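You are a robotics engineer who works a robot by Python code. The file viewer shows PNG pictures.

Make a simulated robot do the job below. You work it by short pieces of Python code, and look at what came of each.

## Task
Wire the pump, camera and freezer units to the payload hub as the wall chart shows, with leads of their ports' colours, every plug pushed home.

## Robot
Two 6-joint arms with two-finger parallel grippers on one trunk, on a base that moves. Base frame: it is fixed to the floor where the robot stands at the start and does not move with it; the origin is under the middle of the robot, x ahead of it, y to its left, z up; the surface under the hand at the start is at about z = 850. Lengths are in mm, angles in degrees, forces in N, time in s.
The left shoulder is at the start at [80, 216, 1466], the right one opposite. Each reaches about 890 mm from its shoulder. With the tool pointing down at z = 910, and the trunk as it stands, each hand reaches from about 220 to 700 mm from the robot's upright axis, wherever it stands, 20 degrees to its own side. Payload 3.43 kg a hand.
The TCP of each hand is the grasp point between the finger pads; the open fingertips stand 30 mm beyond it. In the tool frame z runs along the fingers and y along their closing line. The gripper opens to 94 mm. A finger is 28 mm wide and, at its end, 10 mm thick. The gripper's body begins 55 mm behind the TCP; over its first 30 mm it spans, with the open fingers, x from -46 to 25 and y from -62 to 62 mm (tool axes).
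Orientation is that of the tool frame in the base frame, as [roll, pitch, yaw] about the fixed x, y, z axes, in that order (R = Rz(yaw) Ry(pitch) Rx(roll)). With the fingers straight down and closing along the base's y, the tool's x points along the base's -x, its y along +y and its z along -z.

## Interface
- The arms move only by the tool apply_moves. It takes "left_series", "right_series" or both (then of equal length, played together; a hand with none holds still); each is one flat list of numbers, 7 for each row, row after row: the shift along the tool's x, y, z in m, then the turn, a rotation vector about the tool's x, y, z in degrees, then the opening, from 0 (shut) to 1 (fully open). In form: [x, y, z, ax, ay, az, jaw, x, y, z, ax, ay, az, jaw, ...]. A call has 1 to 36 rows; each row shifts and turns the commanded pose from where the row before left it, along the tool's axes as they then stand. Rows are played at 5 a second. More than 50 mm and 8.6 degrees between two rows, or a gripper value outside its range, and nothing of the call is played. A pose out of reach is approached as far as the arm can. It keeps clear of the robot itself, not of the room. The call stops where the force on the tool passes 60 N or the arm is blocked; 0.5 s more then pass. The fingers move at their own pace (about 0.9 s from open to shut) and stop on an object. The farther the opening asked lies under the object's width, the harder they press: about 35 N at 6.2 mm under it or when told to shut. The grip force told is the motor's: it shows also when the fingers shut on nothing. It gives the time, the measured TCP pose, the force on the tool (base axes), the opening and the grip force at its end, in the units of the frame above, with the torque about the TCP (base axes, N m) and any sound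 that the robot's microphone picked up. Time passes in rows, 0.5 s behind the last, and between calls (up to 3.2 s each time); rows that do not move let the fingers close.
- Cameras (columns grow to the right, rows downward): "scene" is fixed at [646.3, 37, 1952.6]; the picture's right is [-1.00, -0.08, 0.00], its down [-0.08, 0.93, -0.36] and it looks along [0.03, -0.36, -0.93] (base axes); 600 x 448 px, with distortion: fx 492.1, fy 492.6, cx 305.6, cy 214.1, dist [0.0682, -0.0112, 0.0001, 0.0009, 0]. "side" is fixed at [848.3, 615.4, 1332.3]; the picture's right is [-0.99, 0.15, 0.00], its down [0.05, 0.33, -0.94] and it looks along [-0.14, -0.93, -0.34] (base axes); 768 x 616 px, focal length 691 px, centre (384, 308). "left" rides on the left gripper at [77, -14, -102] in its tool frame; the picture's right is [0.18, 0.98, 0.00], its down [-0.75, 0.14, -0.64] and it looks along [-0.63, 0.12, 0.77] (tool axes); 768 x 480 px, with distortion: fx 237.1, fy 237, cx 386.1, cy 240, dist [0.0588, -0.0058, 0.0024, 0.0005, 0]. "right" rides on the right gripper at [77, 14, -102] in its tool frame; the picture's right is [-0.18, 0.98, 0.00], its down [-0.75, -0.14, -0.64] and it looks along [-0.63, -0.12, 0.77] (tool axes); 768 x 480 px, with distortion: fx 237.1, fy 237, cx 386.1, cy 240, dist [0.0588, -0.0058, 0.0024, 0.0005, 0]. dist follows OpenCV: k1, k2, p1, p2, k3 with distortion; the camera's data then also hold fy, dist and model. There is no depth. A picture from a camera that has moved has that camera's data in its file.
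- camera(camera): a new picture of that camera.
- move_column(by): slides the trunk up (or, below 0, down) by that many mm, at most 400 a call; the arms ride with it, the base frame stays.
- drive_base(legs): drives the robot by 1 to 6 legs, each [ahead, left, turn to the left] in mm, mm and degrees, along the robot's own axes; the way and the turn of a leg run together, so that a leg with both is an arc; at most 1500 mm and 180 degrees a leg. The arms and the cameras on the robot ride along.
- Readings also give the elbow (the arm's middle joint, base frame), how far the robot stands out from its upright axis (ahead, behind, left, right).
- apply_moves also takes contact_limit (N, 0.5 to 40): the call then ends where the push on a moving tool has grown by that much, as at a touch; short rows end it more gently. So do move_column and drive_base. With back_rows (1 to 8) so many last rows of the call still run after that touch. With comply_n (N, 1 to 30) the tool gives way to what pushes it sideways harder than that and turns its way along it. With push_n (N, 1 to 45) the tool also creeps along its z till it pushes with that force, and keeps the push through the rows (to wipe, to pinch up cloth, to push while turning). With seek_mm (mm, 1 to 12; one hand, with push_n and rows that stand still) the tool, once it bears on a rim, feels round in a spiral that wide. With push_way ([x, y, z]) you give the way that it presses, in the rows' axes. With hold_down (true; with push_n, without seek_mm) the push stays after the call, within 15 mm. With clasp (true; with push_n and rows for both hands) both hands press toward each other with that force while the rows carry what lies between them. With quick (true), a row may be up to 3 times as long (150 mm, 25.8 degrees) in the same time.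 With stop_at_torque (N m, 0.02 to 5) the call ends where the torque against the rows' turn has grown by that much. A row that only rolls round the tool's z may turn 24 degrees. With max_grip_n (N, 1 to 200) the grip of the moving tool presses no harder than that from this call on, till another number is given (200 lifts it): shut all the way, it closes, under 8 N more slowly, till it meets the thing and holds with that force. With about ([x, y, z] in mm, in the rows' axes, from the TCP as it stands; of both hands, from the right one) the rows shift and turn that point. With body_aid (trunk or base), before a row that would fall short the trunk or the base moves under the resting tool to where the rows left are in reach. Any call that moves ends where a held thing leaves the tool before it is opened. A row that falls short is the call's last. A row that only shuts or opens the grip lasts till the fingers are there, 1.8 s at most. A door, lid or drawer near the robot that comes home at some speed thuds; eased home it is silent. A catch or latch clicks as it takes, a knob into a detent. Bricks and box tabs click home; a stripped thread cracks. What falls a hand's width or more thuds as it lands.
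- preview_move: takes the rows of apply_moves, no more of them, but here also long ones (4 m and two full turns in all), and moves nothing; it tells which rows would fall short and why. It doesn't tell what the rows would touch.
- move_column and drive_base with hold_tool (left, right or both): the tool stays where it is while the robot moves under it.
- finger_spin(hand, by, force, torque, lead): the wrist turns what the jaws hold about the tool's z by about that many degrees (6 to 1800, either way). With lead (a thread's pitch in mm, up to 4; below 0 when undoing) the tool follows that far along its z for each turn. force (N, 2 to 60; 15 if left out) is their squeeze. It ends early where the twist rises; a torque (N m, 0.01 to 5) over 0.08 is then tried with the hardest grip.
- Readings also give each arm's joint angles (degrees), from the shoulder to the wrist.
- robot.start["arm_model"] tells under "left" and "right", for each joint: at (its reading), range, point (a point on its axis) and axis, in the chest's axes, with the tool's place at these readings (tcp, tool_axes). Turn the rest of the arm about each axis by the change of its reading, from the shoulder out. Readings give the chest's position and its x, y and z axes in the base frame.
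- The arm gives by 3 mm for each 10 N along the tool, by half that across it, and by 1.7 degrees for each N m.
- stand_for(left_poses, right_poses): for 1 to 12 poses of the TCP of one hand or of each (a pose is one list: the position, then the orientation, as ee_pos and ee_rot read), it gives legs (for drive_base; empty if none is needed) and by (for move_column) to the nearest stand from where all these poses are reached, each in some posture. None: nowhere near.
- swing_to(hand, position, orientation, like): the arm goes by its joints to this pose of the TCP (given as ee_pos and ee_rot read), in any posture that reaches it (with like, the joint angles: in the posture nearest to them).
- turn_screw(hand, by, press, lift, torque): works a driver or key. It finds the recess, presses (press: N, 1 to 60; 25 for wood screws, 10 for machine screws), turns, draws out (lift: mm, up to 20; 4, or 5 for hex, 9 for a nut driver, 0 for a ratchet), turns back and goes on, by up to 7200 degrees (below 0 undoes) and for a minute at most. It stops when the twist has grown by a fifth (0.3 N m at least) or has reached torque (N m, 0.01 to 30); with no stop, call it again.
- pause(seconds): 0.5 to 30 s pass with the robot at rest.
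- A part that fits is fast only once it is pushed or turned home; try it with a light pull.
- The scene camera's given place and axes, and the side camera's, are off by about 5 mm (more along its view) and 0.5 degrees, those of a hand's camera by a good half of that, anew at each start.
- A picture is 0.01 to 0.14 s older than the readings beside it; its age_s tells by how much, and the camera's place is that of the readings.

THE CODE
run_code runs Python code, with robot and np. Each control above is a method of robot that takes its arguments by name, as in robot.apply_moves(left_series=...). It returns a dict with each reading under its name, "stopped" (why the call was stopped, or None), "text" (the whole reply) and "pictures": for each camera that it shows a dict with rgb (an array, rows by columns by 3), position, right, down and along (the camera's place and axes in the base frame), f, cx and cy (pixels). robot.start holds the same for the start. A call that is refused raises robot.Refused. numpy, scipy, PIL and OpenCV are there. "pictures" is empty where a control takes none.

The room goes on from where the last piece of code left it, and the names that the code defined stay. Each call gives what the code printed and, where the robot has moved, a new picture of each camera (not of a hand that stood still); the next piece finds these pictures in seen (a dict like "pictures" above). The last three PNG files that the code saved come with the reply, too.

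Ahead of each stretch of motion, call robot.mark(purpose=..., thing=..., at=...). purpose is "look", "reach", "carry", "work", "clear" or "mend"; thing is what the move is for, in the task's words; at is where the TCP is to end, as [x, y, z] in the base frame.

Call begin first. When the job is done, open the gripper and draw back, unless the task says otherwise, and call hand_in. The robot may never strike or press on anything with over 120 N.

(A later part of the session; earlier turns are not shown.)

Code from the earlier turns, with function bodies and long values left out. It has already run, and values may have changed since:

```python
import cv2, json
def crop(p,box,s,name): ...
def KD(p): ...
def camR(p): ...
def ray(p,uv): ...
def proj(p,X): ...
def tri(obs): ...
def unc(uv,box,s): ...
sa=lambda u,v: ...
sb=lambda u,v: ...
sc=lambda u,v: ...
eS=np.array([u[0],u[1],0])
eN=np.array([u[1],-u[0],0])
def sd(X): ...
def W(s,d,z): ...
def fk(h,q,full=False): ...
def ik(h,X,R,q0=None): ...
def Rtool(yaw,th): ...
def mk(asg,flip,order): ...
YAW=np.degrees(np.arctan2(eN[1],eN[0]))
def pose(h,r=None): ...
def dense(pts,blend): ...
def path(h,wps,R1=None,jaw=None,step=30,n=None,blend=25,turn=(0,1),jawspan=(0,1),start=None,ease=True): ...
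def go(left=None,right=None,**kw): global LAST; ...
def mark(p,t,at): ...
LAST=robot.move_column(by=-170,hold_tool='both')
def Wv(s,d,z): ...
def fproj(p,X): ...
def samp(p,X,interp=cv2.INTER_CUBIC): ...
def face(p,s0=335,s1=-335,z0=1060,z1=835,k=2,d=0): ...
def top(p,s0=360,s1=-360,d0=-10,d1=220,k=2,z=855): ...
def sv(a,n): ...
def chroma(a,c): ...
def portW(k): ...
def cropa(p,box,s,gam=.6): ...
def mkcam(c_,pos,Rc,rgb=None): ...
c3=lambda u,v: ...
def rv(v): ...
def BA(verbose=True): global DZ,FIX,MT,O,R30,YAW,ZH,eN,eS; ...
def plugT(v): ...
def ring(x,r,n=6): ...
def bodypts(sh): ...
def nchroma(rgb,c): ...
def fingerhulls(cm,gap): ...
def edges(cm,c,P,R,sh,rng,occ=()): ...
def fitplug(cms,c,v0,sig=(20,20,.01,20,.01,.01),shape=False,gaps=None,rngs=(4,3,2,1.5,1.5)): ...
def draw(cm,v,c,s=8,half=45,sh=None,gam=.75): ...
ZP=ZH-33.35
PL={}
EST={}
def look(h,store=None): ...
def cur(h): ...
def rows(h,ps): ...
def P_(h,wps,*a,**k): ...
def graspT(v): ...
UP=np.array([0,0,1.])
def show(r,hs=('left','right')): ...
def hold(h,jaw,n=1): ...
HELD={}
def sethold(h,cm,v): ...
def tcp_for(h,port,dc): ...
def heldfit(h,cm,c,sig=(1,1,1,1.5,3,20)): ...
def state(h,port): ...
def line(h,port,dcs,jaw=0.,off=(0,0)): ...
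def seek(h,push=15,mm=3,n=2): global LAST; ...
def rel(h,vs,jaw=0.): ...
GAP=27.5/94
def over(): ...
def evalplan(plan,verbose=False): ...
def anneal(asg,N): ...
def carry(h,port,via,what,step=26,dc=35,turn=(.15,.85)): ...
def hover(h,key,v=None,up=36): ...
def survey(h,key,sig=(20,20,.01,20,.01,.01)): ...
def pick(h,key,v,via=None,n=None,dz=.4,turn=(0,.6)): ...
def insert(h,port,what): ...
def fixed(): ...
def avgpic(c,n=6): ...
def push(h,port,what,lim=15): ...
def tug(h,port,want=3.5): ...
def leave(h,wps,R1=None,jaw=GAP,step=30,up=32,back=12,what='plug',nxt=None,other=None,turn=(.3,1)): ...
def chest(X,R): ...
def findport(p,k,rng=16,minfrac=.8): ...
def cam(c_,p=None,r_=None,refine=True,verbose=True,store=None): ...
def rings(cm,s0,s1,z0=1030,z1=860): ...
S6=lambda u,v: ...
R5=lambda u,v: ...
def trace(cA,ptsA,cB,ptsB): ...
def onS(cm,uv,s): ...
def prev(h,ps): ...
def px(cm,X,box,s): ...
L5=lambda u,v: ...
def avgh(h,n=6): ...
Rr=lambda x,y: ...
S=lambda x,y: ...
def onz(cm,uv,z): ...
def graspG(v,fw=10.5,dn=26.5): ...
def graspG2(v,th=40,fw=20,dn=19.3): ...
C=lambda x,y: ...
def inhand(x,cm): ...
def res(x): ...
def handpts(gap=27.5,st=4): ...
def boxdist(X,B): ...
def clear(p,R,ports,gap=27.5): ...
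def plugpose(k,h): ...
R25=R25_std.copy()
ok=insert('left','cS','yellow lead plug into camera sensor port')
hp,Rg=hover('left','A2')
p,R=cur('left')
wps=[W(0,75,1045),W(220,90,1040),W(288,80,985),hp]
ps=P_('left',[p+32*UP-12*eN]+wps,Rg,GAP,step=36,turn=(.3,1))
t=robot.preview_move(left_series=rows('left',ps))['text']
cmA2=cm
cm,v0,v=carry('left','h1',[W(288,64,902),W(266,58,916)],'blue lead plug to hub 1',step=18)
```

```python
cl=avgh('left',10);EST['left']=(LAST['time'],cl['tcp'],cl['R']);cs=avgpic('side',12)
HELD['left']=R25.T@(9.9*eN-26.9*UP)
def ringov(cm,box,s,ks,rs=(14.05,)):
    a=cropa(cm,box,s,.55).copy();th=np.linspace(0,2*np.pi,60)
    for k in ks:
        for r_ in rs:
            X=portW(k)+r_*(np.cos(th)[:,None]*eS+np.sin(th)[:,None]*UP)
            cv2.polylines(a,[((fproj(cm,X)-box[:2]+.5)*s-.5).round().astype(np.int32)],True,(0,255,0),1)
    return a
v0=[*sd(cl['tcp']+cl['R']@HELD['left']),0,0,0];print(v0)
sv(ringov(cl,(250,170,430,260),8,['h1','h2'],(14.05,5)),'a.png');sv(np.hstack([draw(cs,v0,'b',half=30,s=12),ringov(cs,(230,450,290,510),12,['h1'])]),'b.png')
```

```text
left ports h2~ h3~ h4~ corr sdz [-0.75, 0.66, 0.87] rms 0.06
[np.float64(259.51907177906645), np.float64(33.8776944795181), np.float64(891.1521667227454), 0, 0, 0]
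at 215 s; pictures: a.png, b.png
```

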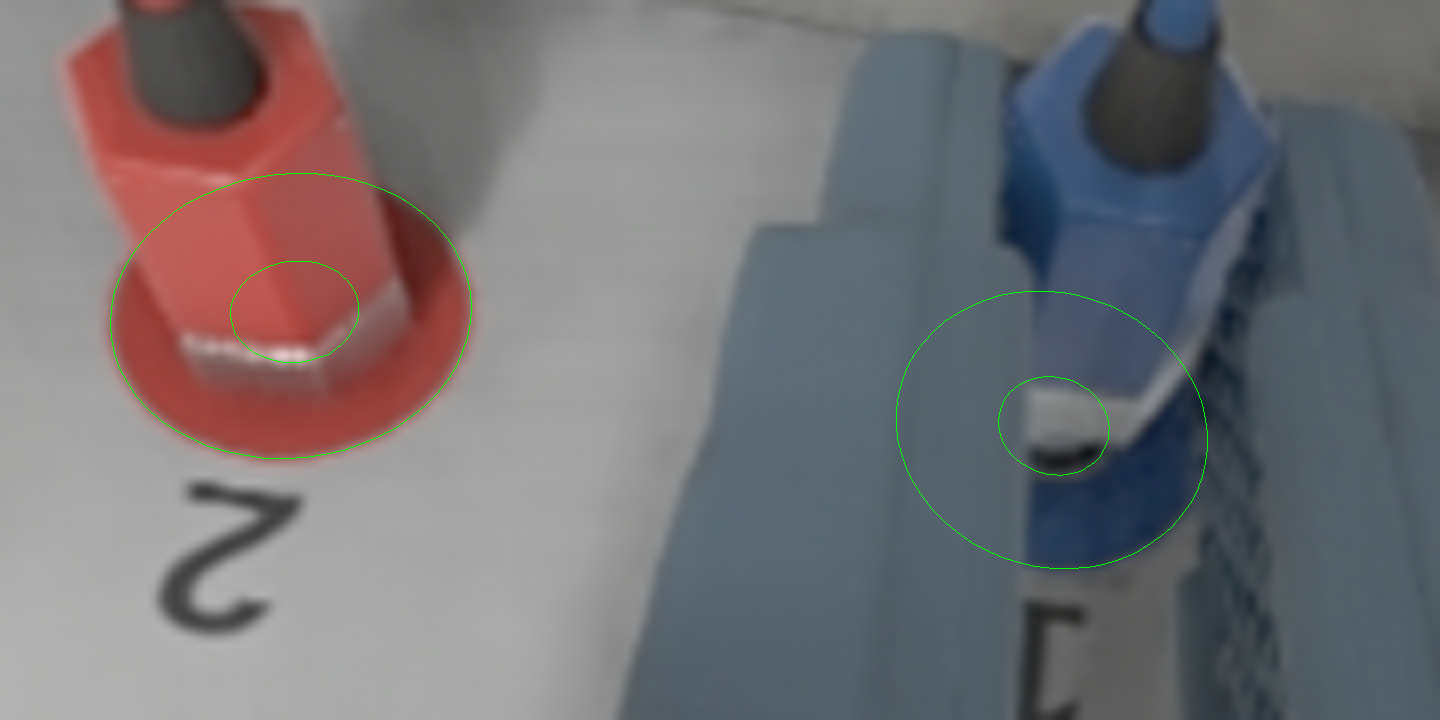

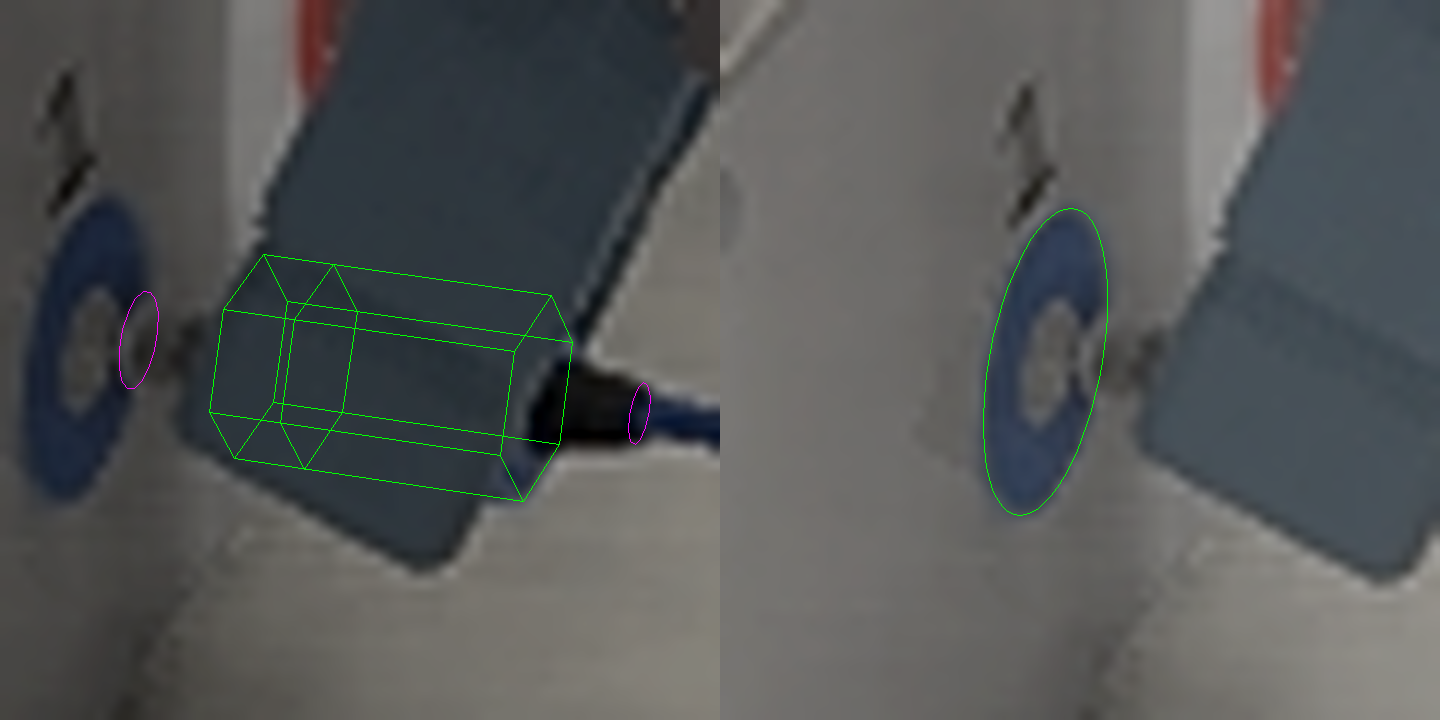

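```python
ok=insert('left','h1','blue lead plug into hub 1');print(ok)
```

```text
t 216.9 stopped: stopped in row 9 (left hand): the force on the tool changed by as much as was asked; the commanded pose now lies on the row's line, as far along as the tool got
  left sdz [259.9  27.1 917.9] rot(s,n,z) [ 0.3 -0.2  0.1] F(s,n,z) [ 0.5 -2.9 -0.4] gap 17.9 grip 34.9
   ['heard: snap', "stopped in row 9 (left hand): the force on the tool changed by as much as was asked; the commanded pose now lies on the row's line, as far along as the tool got"]
left ports h2~ h3~ h4~ pS~ corr sdz [0.05, 1.22, -0.83] rms 0.09
plug centre rel. port (s,d,z) [-0.1 18.6  0.5]
t 217.8 stopped: None
  left sdz [260.   27.5 917.5] rot(s,n,z) [-0.5 -0.1  0.2] F(s,n,z) [-1.4  2.8  2. ] gap 17.9 grip 35.6
left ports h2~ h3~ h4~ pS~ corr sdz [0.0, 1.45, -0.84] rms 0.12
plug centre rel. port (s,d,z) [-0.  18.8  0.2]
pull 2.8 N, moved 0.6 mm HOLDS
True
at 218 s; pictures: scene, left, side, a.png
```

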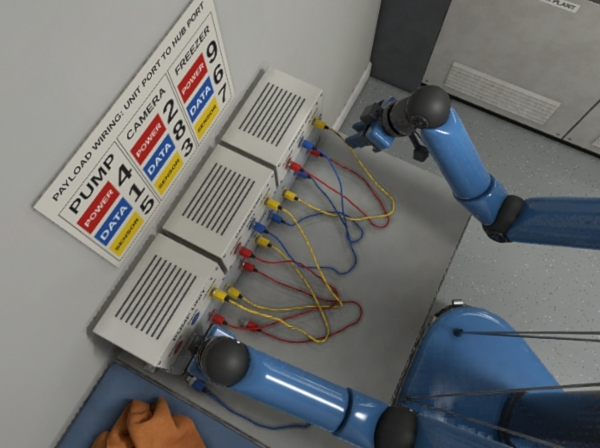

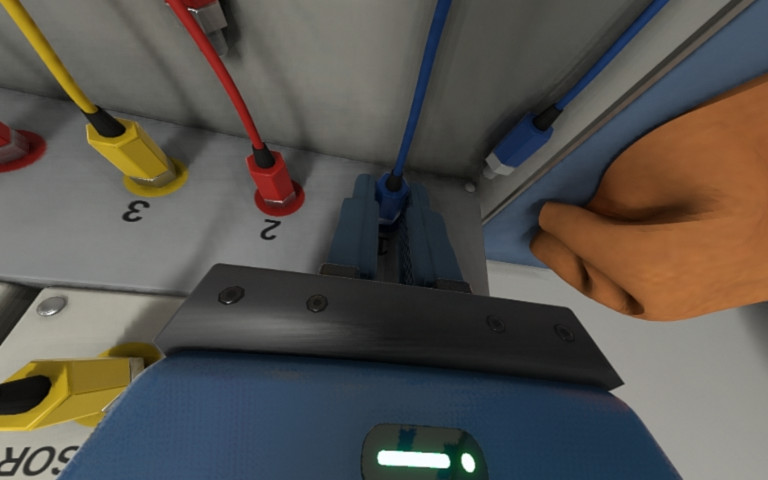

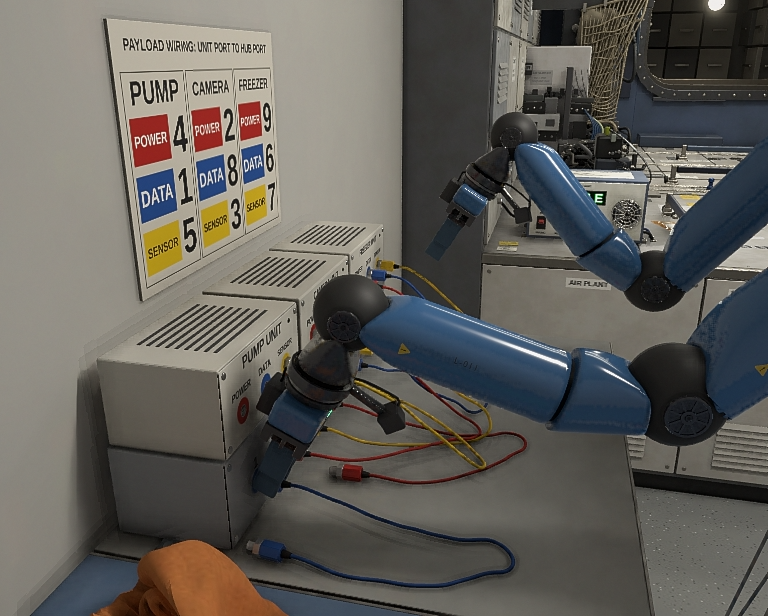

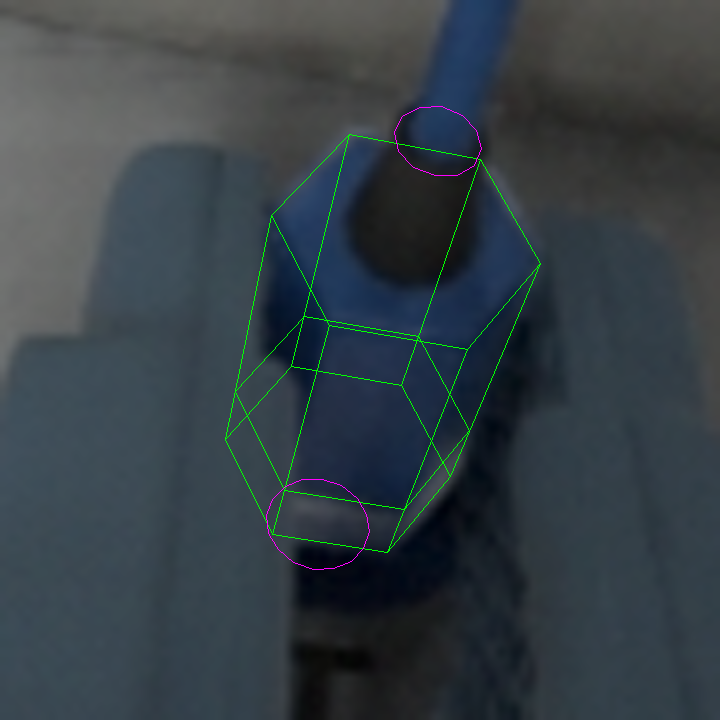

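```python
csc=avgpic('scene',12);cs=avgpic('side',12)
def ridge(cm,pts,c='r',w=3):
    return pts
sv(cropa(csc,(200,270,380,360),8,.7),'a.png');sv(cropa(cs,(280,400,520,500),6,.7),'b.png');sv(cropa(cmA2,(0,0,300,260),4,.7),'c.png')
```

```text
at 218 s; pictures: a.png, b.png, c.png
```

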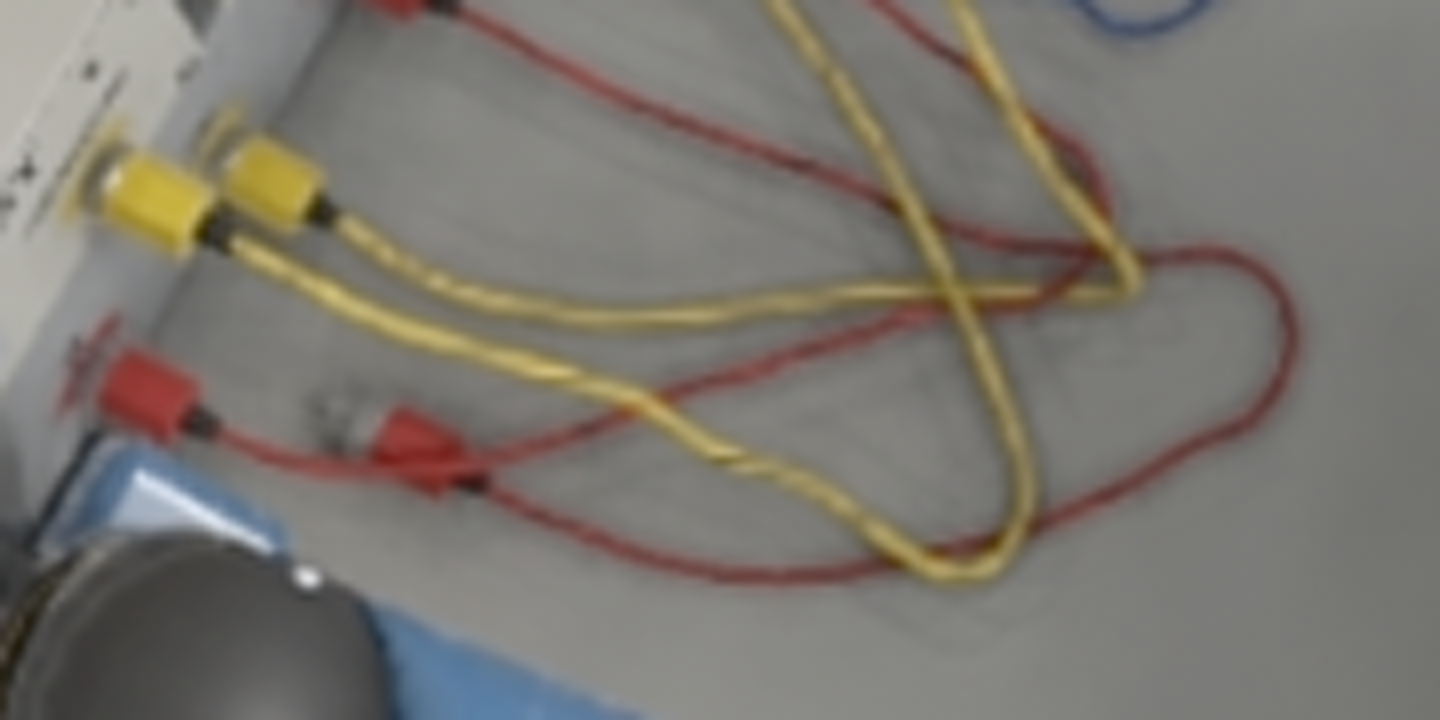

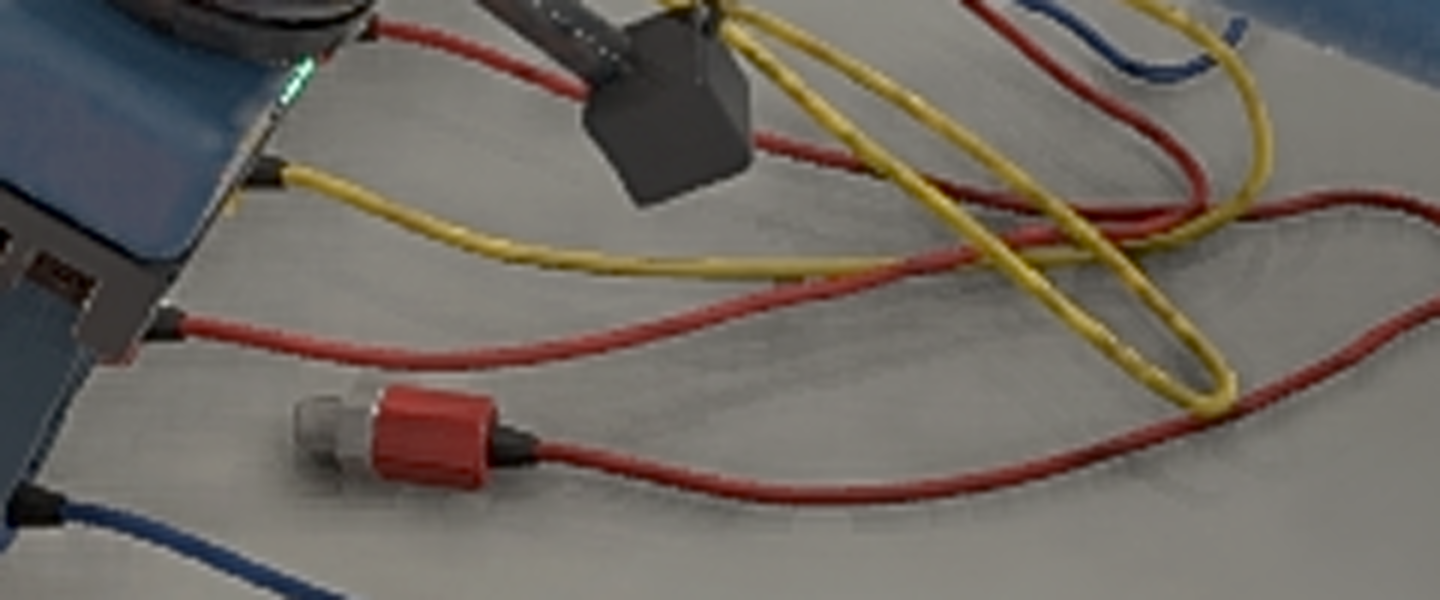

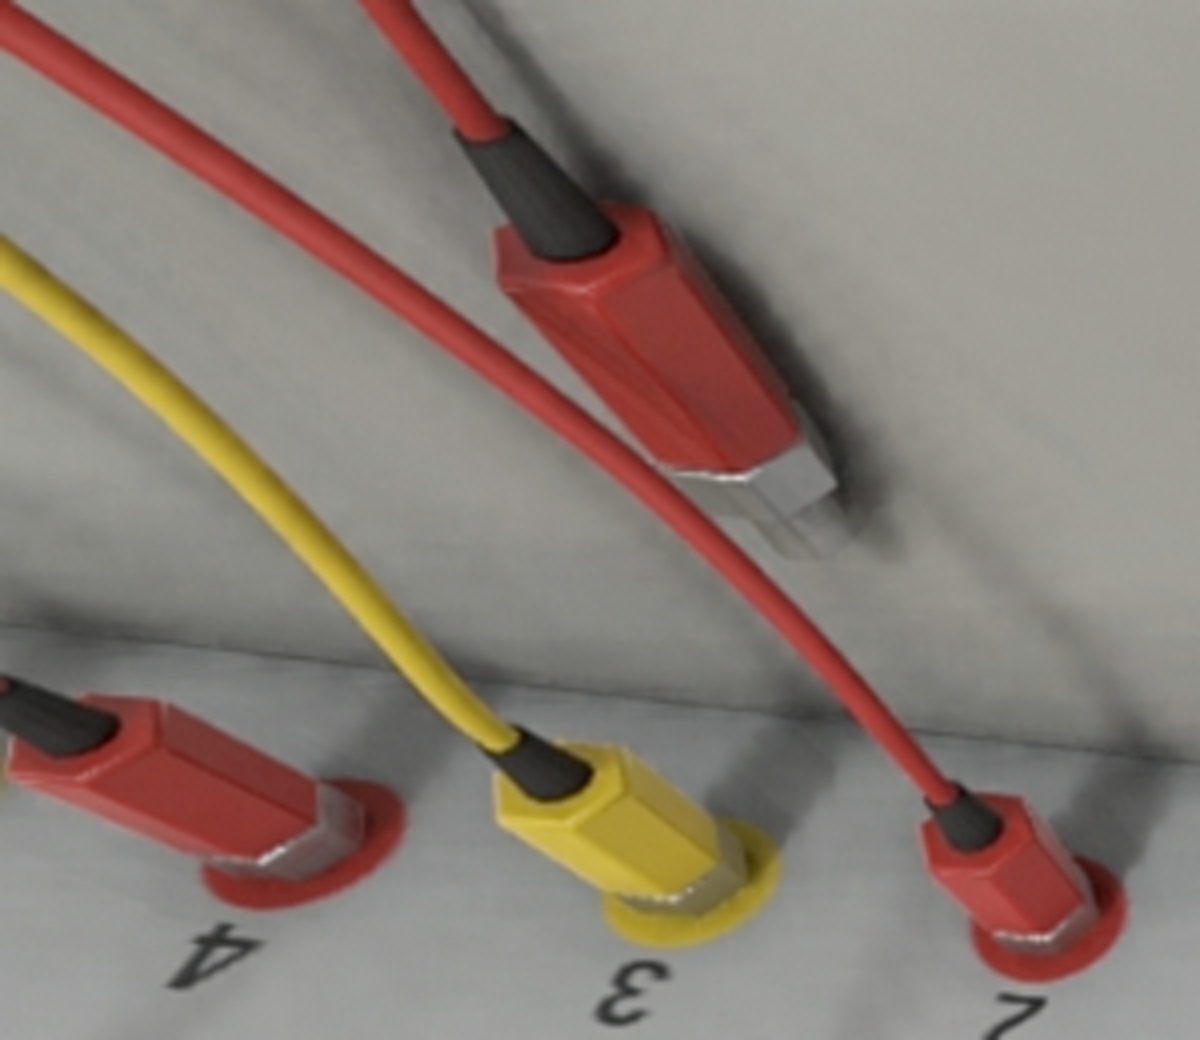

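```python
Sc=lambda x,y:(200+(x+.5)/8-.5,270+(y+.5)/8-.5);Sd=lambda x,y:(280+(x+.5)/6-.5,400+(y+.5)/6-.5);La=lambda x,y:((x+.5)/4-.5,(y+.5)/4-.5)
print('E');TE=trace(csc,[Sc(*p) for p in [(250,447),(310,465),(380,468),(460,463),(540,443),(600,422),(700,385),(800,353)]],cs,[Sd(*p) for p in [(185,325),(270,338),(370,356),(450,361),(560,352),(660,328),(760,301),(860,281),(970,255)]])
print('E2');TE2=trace(csc,[Sc(*p) for p in [(250,447),(310,465),(380,468),(460,463),(540,443)]],cmA2,[La(*p) for p in [(940,795),(850,690),(750,580),(640,475),(530,390),(400,295),(200,158),(0,22)]])
print('B');TB=trace(csc,[Sc(*p) for p in [(380,255),(450,292),(540,315),(640,319),(750,308)]],cs,[Sd(*p) for p in [(285,175),(350,195),(430,228),(520,255),(640,267),(800,267),(900,264)]])
print('C');TC=trace(csc,[Sc(*p) for p in [(520,505),(600,540),(700,570),(800,577),(880,569)]],cs,[Sd(*p) for p in [(540,450),(620,465),(720,487),(820,495),(940,488),(1060,465),(1180,428)]])
f=fitplug([cmA2,cs],'r',PL['C1'],sig=(10,10,.7,20,1.5,30));print(f)
sv(np.hstack([draw(cmA2,f[0][:6],'r',half=60,s=6),draw(cs,f[0][:6],'r',half=30,s=12)]),'a.png')
```

```text
E
[193.6  49.1 888.8] miss 0.1 at 13
[190.2  65.  886. ] miss 0.0 at 35
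[181.9  80.9 880.4] miss 0.1 at 59
[170.6  98.7 876.4] miss 0.1 at 86
[155.7 115.  873.1] miss 0.1 at 109
[143.2 126.4 871.1] miss 0.1 at 126
[121.5 145.6 868. ] miss 0.2 at 154
[100.7 165.1 864. ] miss 0.2 at 180
E2
[193.7  48.9 888.9] miss 0.1 at 11
[190.2  64.9 885.7] miss 0.1 at 37
[181.8  80.9 879.4] miss 0.1 at 76
[170.5  98.8 876.2] miss 0.0 at 135
[155.7 114.9 872.9] miss 0.0 at 189
B
[133.4  53.8 887.1] miss 0.1 at 30
[132.6  74.3 880.5] miss 0.1 at 69
[125.8  98.  873.1] miss 0.1 at 109
[113.3 122.3 867.2] miss 0.1 at 141
[ 95.7 147.  860.5] miss 0.1 at 169
C
[171.1 115.8 855.6] miss 0.1 at 18
[168.9 139.2 852.1] miss 0.0 at 59
[163.  167.2 850. ] miss 0.1 at 105
[152.  192.2 849.6] miss 0.0 at 141
[140.  210.5 849.4] miss 0.1 at 168
(array([173.1,  85.2, 857.3,   1.6,  -0.3,  -4.8,   9.3,  21.5]), 0.4170972522407442, 192)
at 218 s; pictures: a.png
```

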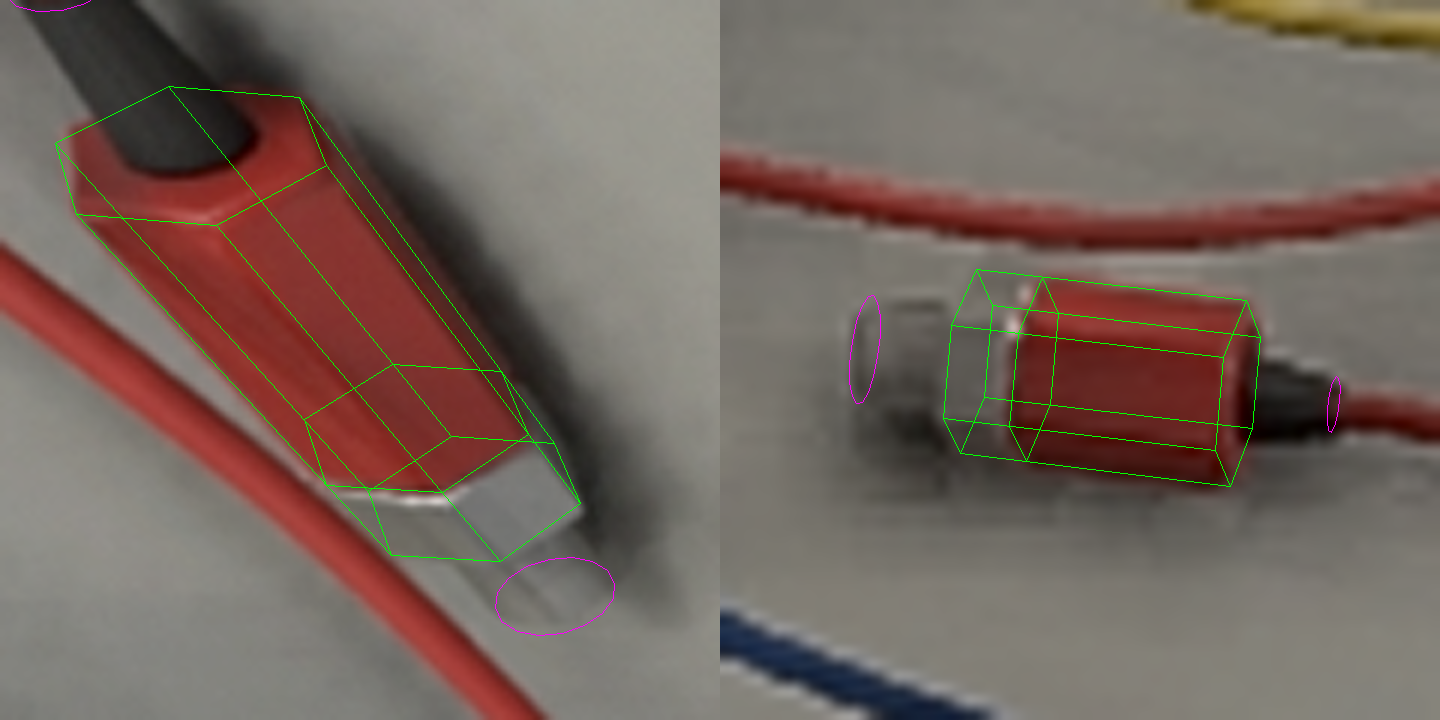

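```python
PL['C1']=np.array([172.5,85.2,ZP,1,0,0]);g,Rg,ax=graspT(PL['C1']);print(sd(g))
p,R=cur('left');mark('clear','blue lead plug in hub 1',p+32*UP-12*eN)
go(left=[(p+1.5*eN,R,GAP)])
cl=look('left');p,R=cur('left');mark('reach','red lead plug for pump power',g)
ps=P_('left',[p+30*UP-14*eN,W(232,100,948),W(208,123,925),W(206,123,896),W(178,121,893),W(172.2,109,887.5)],Rg,GAP,step=20,blend=10,turn=(.3,.8))
print(len(ps));go(left=ps)
cm,v=survey('left','C1');cs=avgpic('side',8);sv(cropa(cs,(260,380,520,510),5.5,.7),'c.png')
```

```text
[172.3  95.2 882.2]
t 219.4 stopped: None
  left sdz [260.9  27.2 916.7] rot(s,n,z) [-0.  -0.4  0.1] F(s,n,z) [0.6 0.2 0.4] gap 27.9 grip 0.1
left ports h2~ h3~ h4~ pS~ corr sdz [-0.7, 0.87, -0.37] rms 0.08
13
t 222.5 stopped: None
  left sdz [170.3 110.2 888.9] rot(s,n,z) [-0.2  0.2  1.1] F(s,n,z) [-0.1 -1.4  4.7] gap 27.9 grip 0.6
left ports h5~ h6~ cD~ corr sdz [0.41, -0.07, -0.45] rms 0.03
C1 was [172.5  85.2 856.3   1. ] now [172.7  70.1 856.3 -10.5] 0.99 55
at 223 s; pictures: scene, left, side, a.png, b.png, c.png
```

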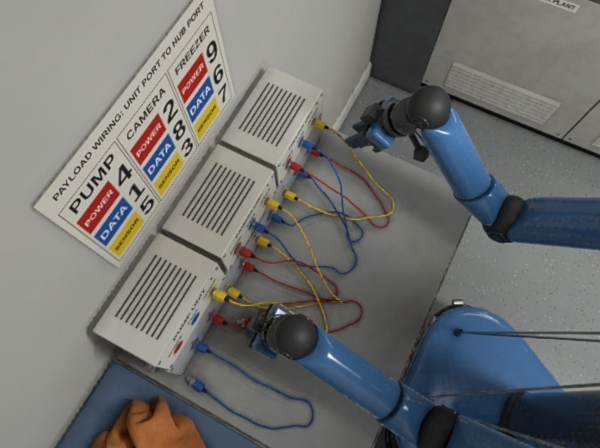

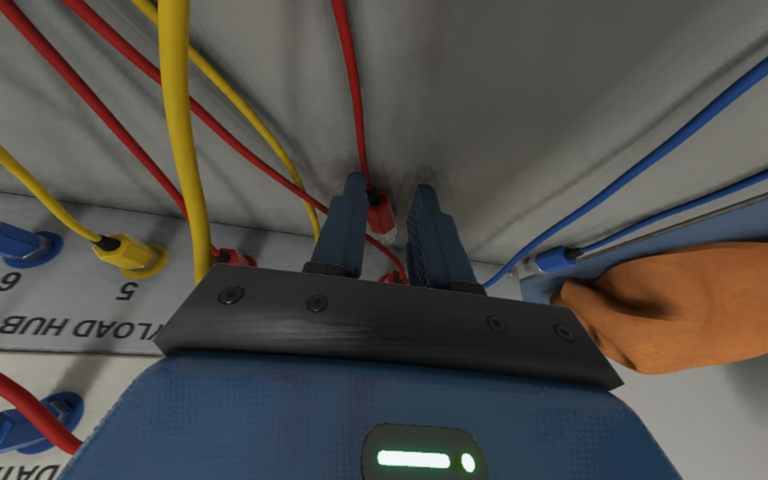

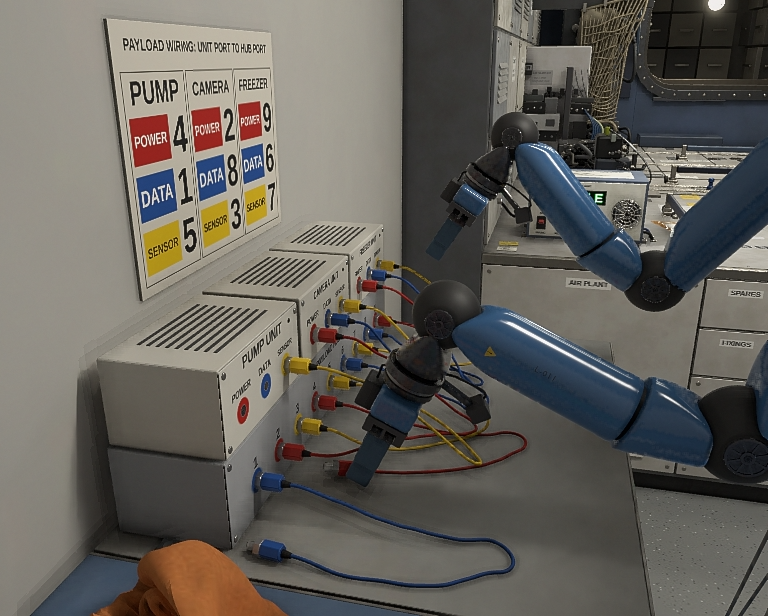

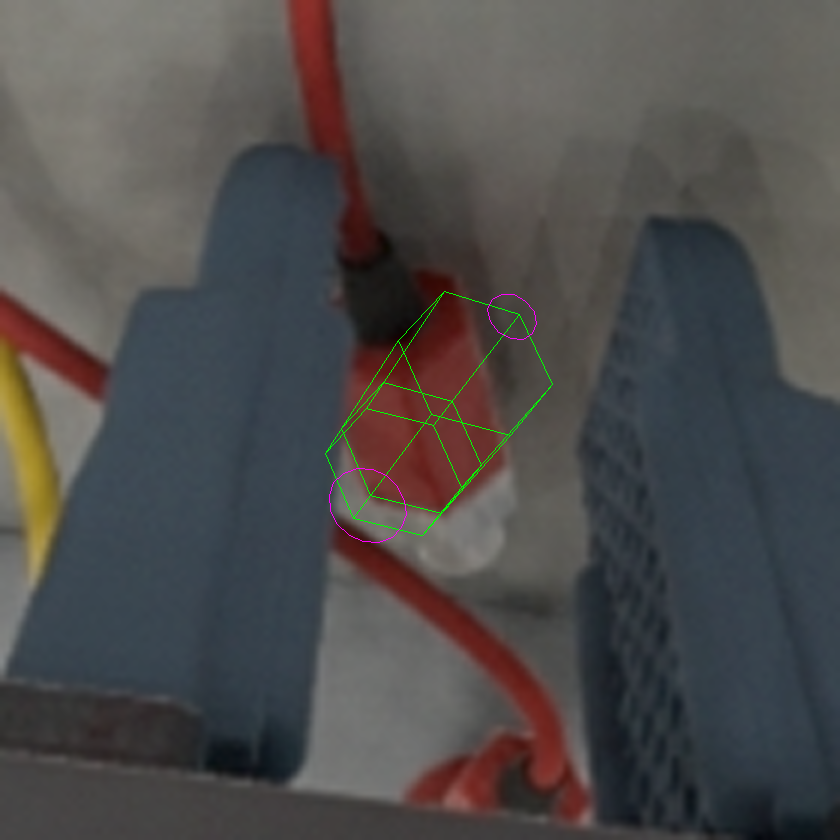

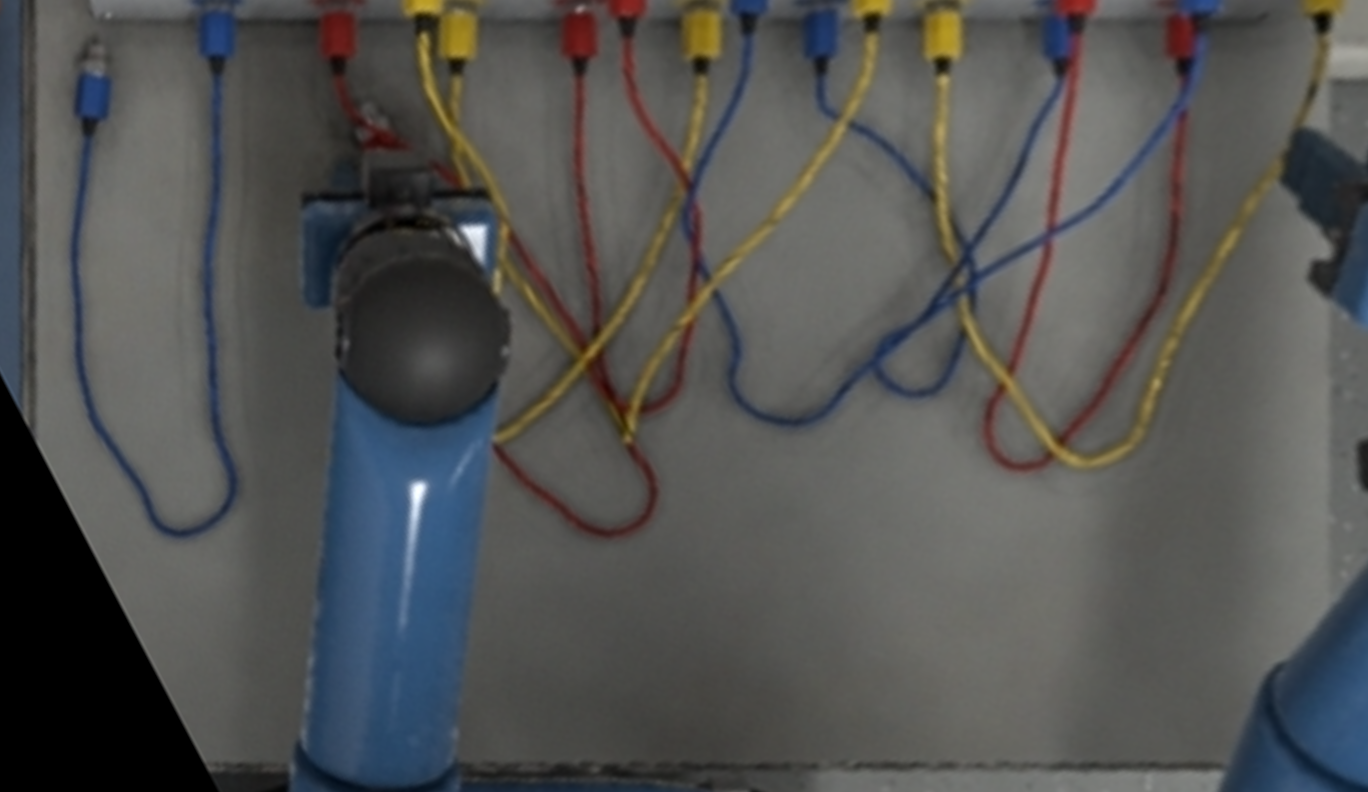

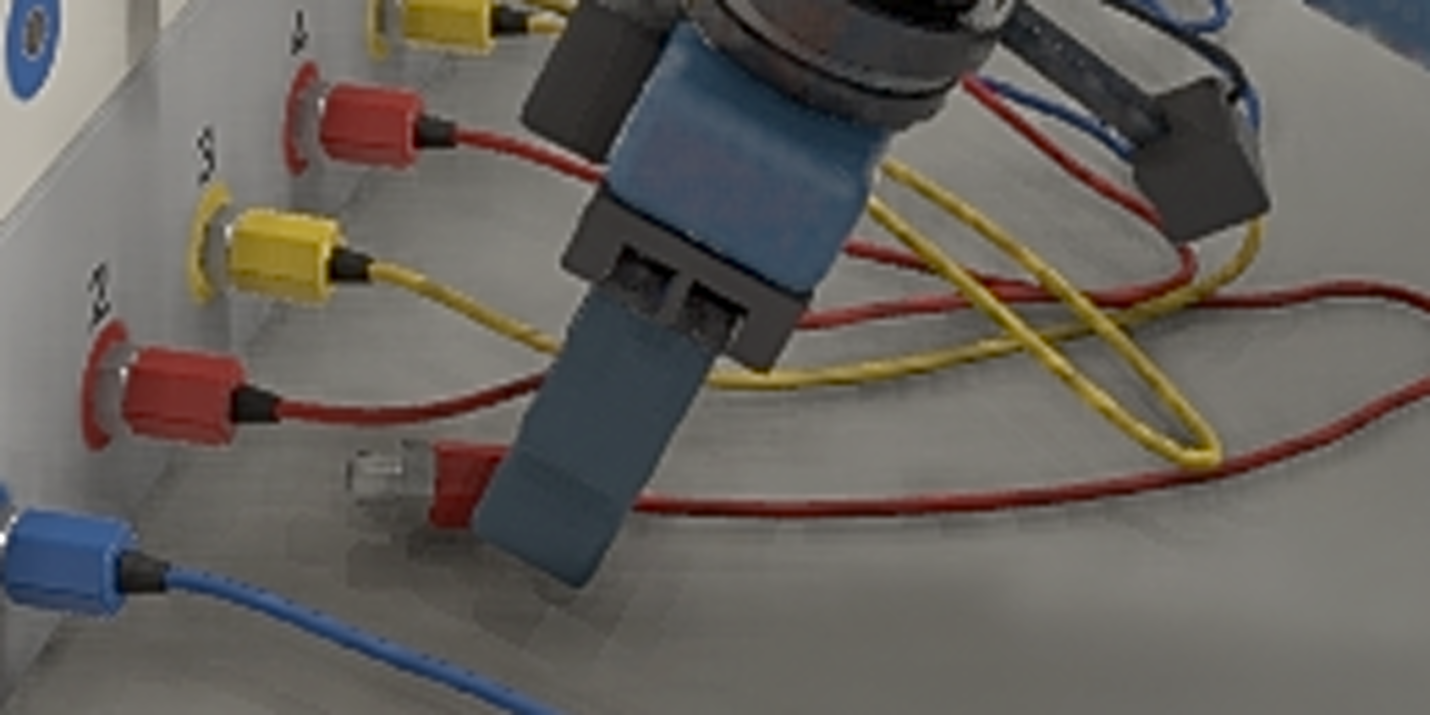

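```python
cl=avgh('left',10);EST['left']=(LAST['time'],cl['tcp'],cl['R']);cs=avgpic('side',12)
best=None
for r0 in (0,30):
  for d0 in (76,80):
    f=fitplug([cl,cs],'r',[168,d0,ZP+.5,20,0,r0],sig=(10,10,1.5,20,5,20),gaps=[27.9,None],rngs=(4,3,2,1.5,1.5));print(f)
    if best is None or f[1]<best[1]: best=f
v=best[0][:6]
sv(np.hstack([draw(cl,v,'r',half=45,s=8),draw(cs,v,'r',half=30,s=12)]),'a.png');print(sd(cl['tcp']),LAST['left_moment'])
```

```text
left ports h5~ h6~ cD~ corr sdz [0.26, -0.45, -0.55] rms 0.05
(array([168.3,  77.9, 860.1,  22.9,   8.8,  13.3,   9.3,  21.5]), 0.5278818829313058, 90)
(array([168.3,  77.9, 860.1,  22.9,   8.8,  13.3,   9.3,  21.5]), 0.5332984519641084, 90)
(array([168.3,  77.9, 860. ,  22.6,   8.9,  13.1,   9.3,  21.5]), 0.5554132610934441, 91)
(array([168.4,  78. , 860. ,  23.3,   8.9,  14.9,   9.3,  21.5]), 0.5338013620204851, 90)
[170.6 109.7 888.3] [-0.1, 0.01, -0.02]
at 223 s; pictures: a.png
```

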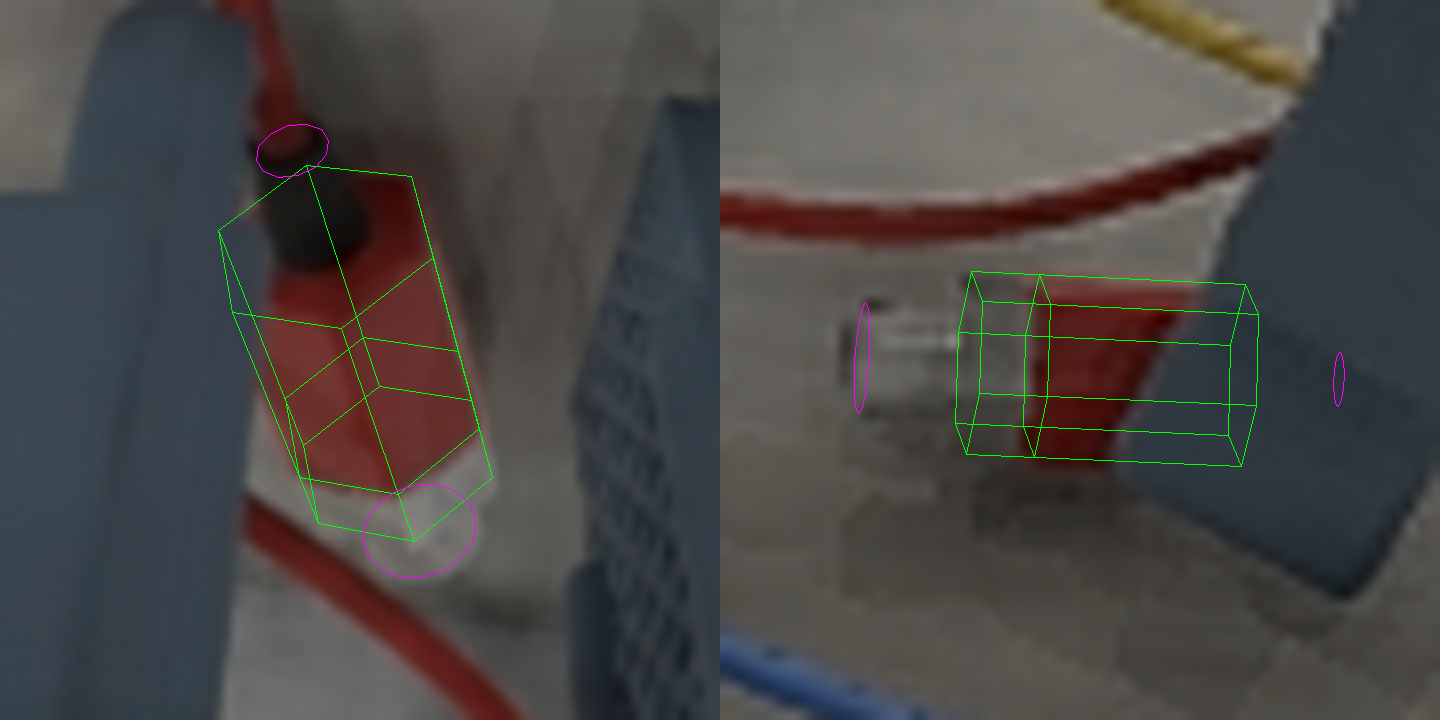

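```python
p,R=cur('left');mark('mend','red lead plug for pump power, centre on it anew',W(161,106,890))
go(left=[(p+5*UP+1*eS,R,GAP),(W(165,108,894),Rtool(YAW+7,25),GAP),(W(161,106,891.5),Rtool(YAW+12,25),GAP)])
cl=avgh('left',10);EST['left']=(LAST['time'],cl['tcp'],cl['R']);cs=avgpic('side',12)
best=None
for y0 in (5,20):
  for d0 in (75,80):
    f=fitplug([cl,cs],'r',[168,d0,ZP,y0,0,0],sig=(10,10,1,20,3,20),gaps=[27.9,None],rngs=(4,3,2,1.5,1.5));print(f)
    if best is None or f[1]<best[1]: best=f
v=best[0][:6]
sv(np.hstack([draw(cl,v,'r',half=45,s=8),draw(cs,v,'r',half=30,s=12)]),'a.png');print(sd(cl['tcp']),LAST['left_moment'])
```

```text
t 223.8 stopped: None
  left sdz [161.5 105.1 891. ] rot(s,n,z) [ 0.   0.  12.2] F(s,n,z) [-0.5 -0.3 -0.7] gap 28.0 grip 0.0
left ports h4~ h5~ corr sdz [0.0, 0.34, -1.19] rms 0.04
(array([167.2,  73.2, 861.7,   9. ,  -7.7,   9.8,   9.3,  21.5]), 0.758732134979133, 69)
(array([166. ,  73.5, 860.8,   3.1,  -8.1,  -5.5,   9.3,  21.5]), 0.780889564435669, 66)
(array([167.3,  73.2, 862. ,  10.2,  -8.1,  16.3,   9.3,  21.5]), 0.6218990526524029, 69)
(array([167.3,  73.2, 861.8,   9.8,  -6.6,  15.3,   9.3,  21.5]), 0.6454763468764616, 70)
[161.5 105.4 889.8] [-0.01, -0.03, 0.0]
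at 224 s; pictures: scene, left, side, a.png
```

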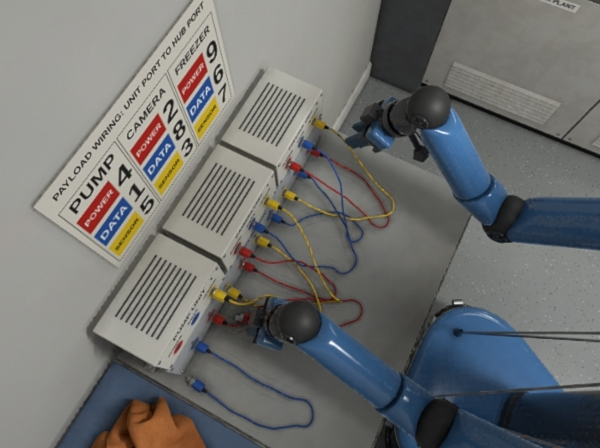

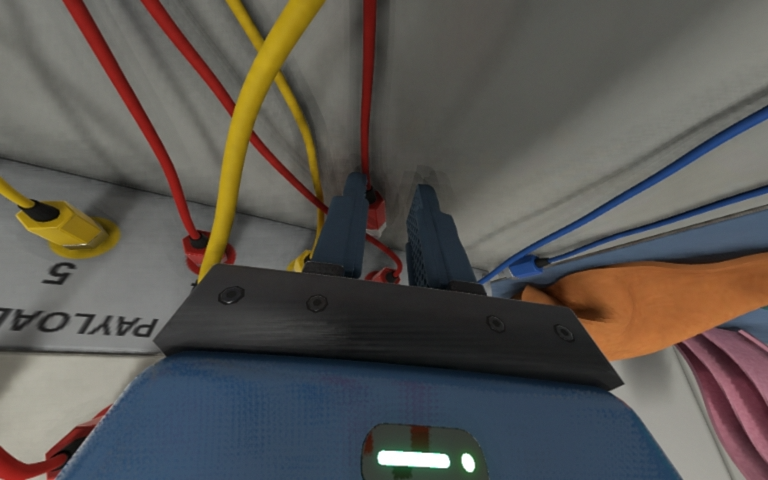

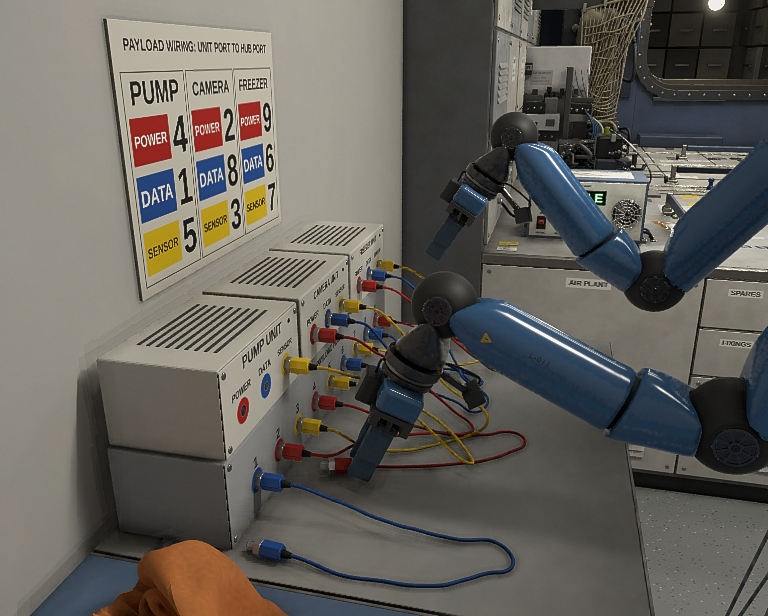

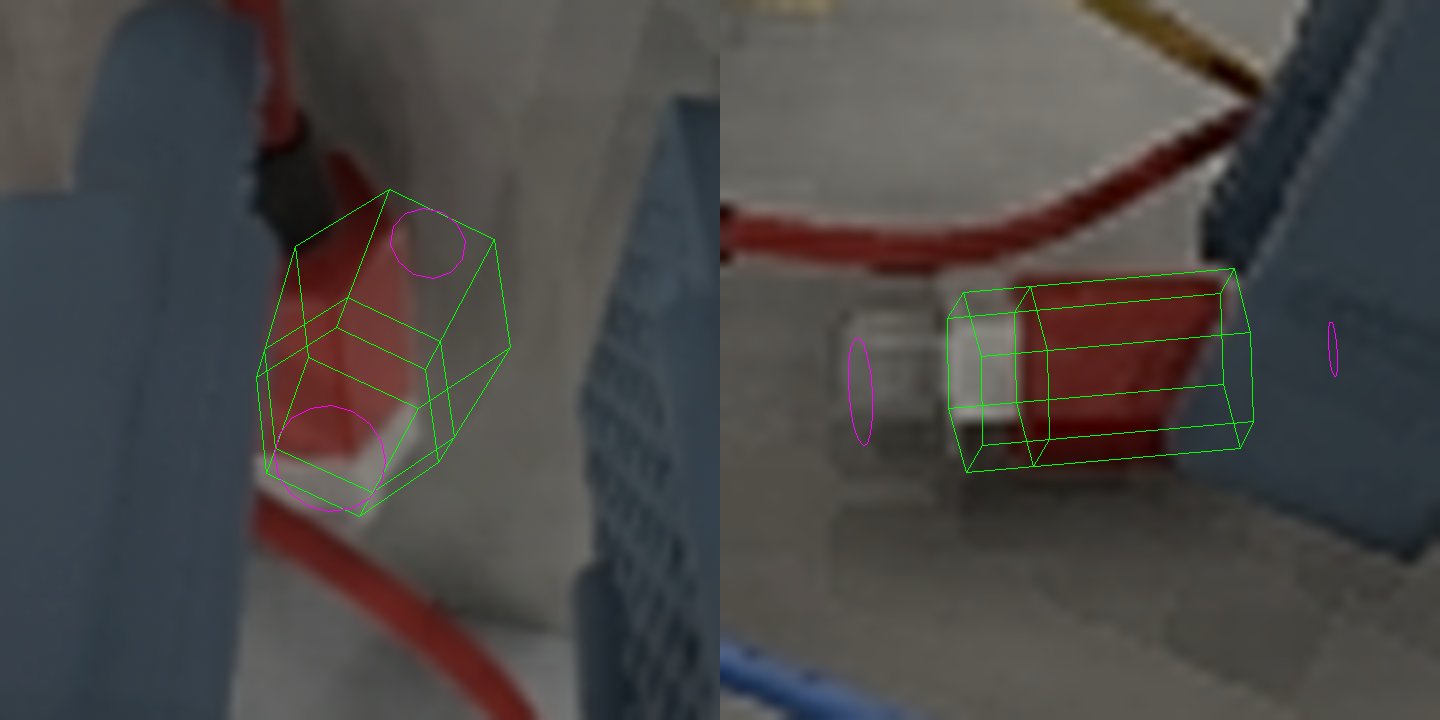

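```python
X,e=tri([(cl,(371.5,213)),(cs,(342,465.5))]);print(sd(X),e)
best=None
for s0 in (158,161):
  for y0 in (18,26):
    f=fitplug([cl,cs],'r',[s0,73,ZP,y0,0,0],sig=(10,10,1,20,3,20),gaps=[27.9,None],rngs=(3,2,1.5,1.5));print(f)
    if best is None or f[1]<best[1]: best=f
v=best[0][:6]
sv(np.hstack([draw(cl,v,'r',half=45,s=8),draw(cs,v,'r',half=30,s=12)]),'a.png');sv(cropa(cs,(260,340,540,510),5,.7),'b.png');sv(over(),'c.png')
for uv in [(366,170),(366,140),(368,80),(370,5)]: print(onz(cl,uv,853))
```

```text
[162.2  68.5 858.5] [0.8822016842496745, 0.8822016842496874]
(array([160.9,  69.8, 857.8,  25. ,   3.3,   0.4,   9.3,  21.5]), 0.5140067310127041, 79)
(array([160.9,  69.8, 857.9,  24.9,   2.8,  -0.7,   9.3,  21.5]), 0.5176177334816535, 78)
(array([160.9,  69.8, 857.9,  24.5,   2.6,  -0.1,   9.3,  21.5]), 0.5209603933441571, 79)
(array([160.8,  69.9, 857.7,  26.1,   3.3,  -3.6,   9.3,  21.5]), 0.6037625522995156, 82)
[147.1 100.1 853. ]
[140.8 119.9 853. ]
[133.3 146.4 853. ]
[127.6 166.1 853. ]
at 224 s; pictures: a.png, b.png, c.png
```

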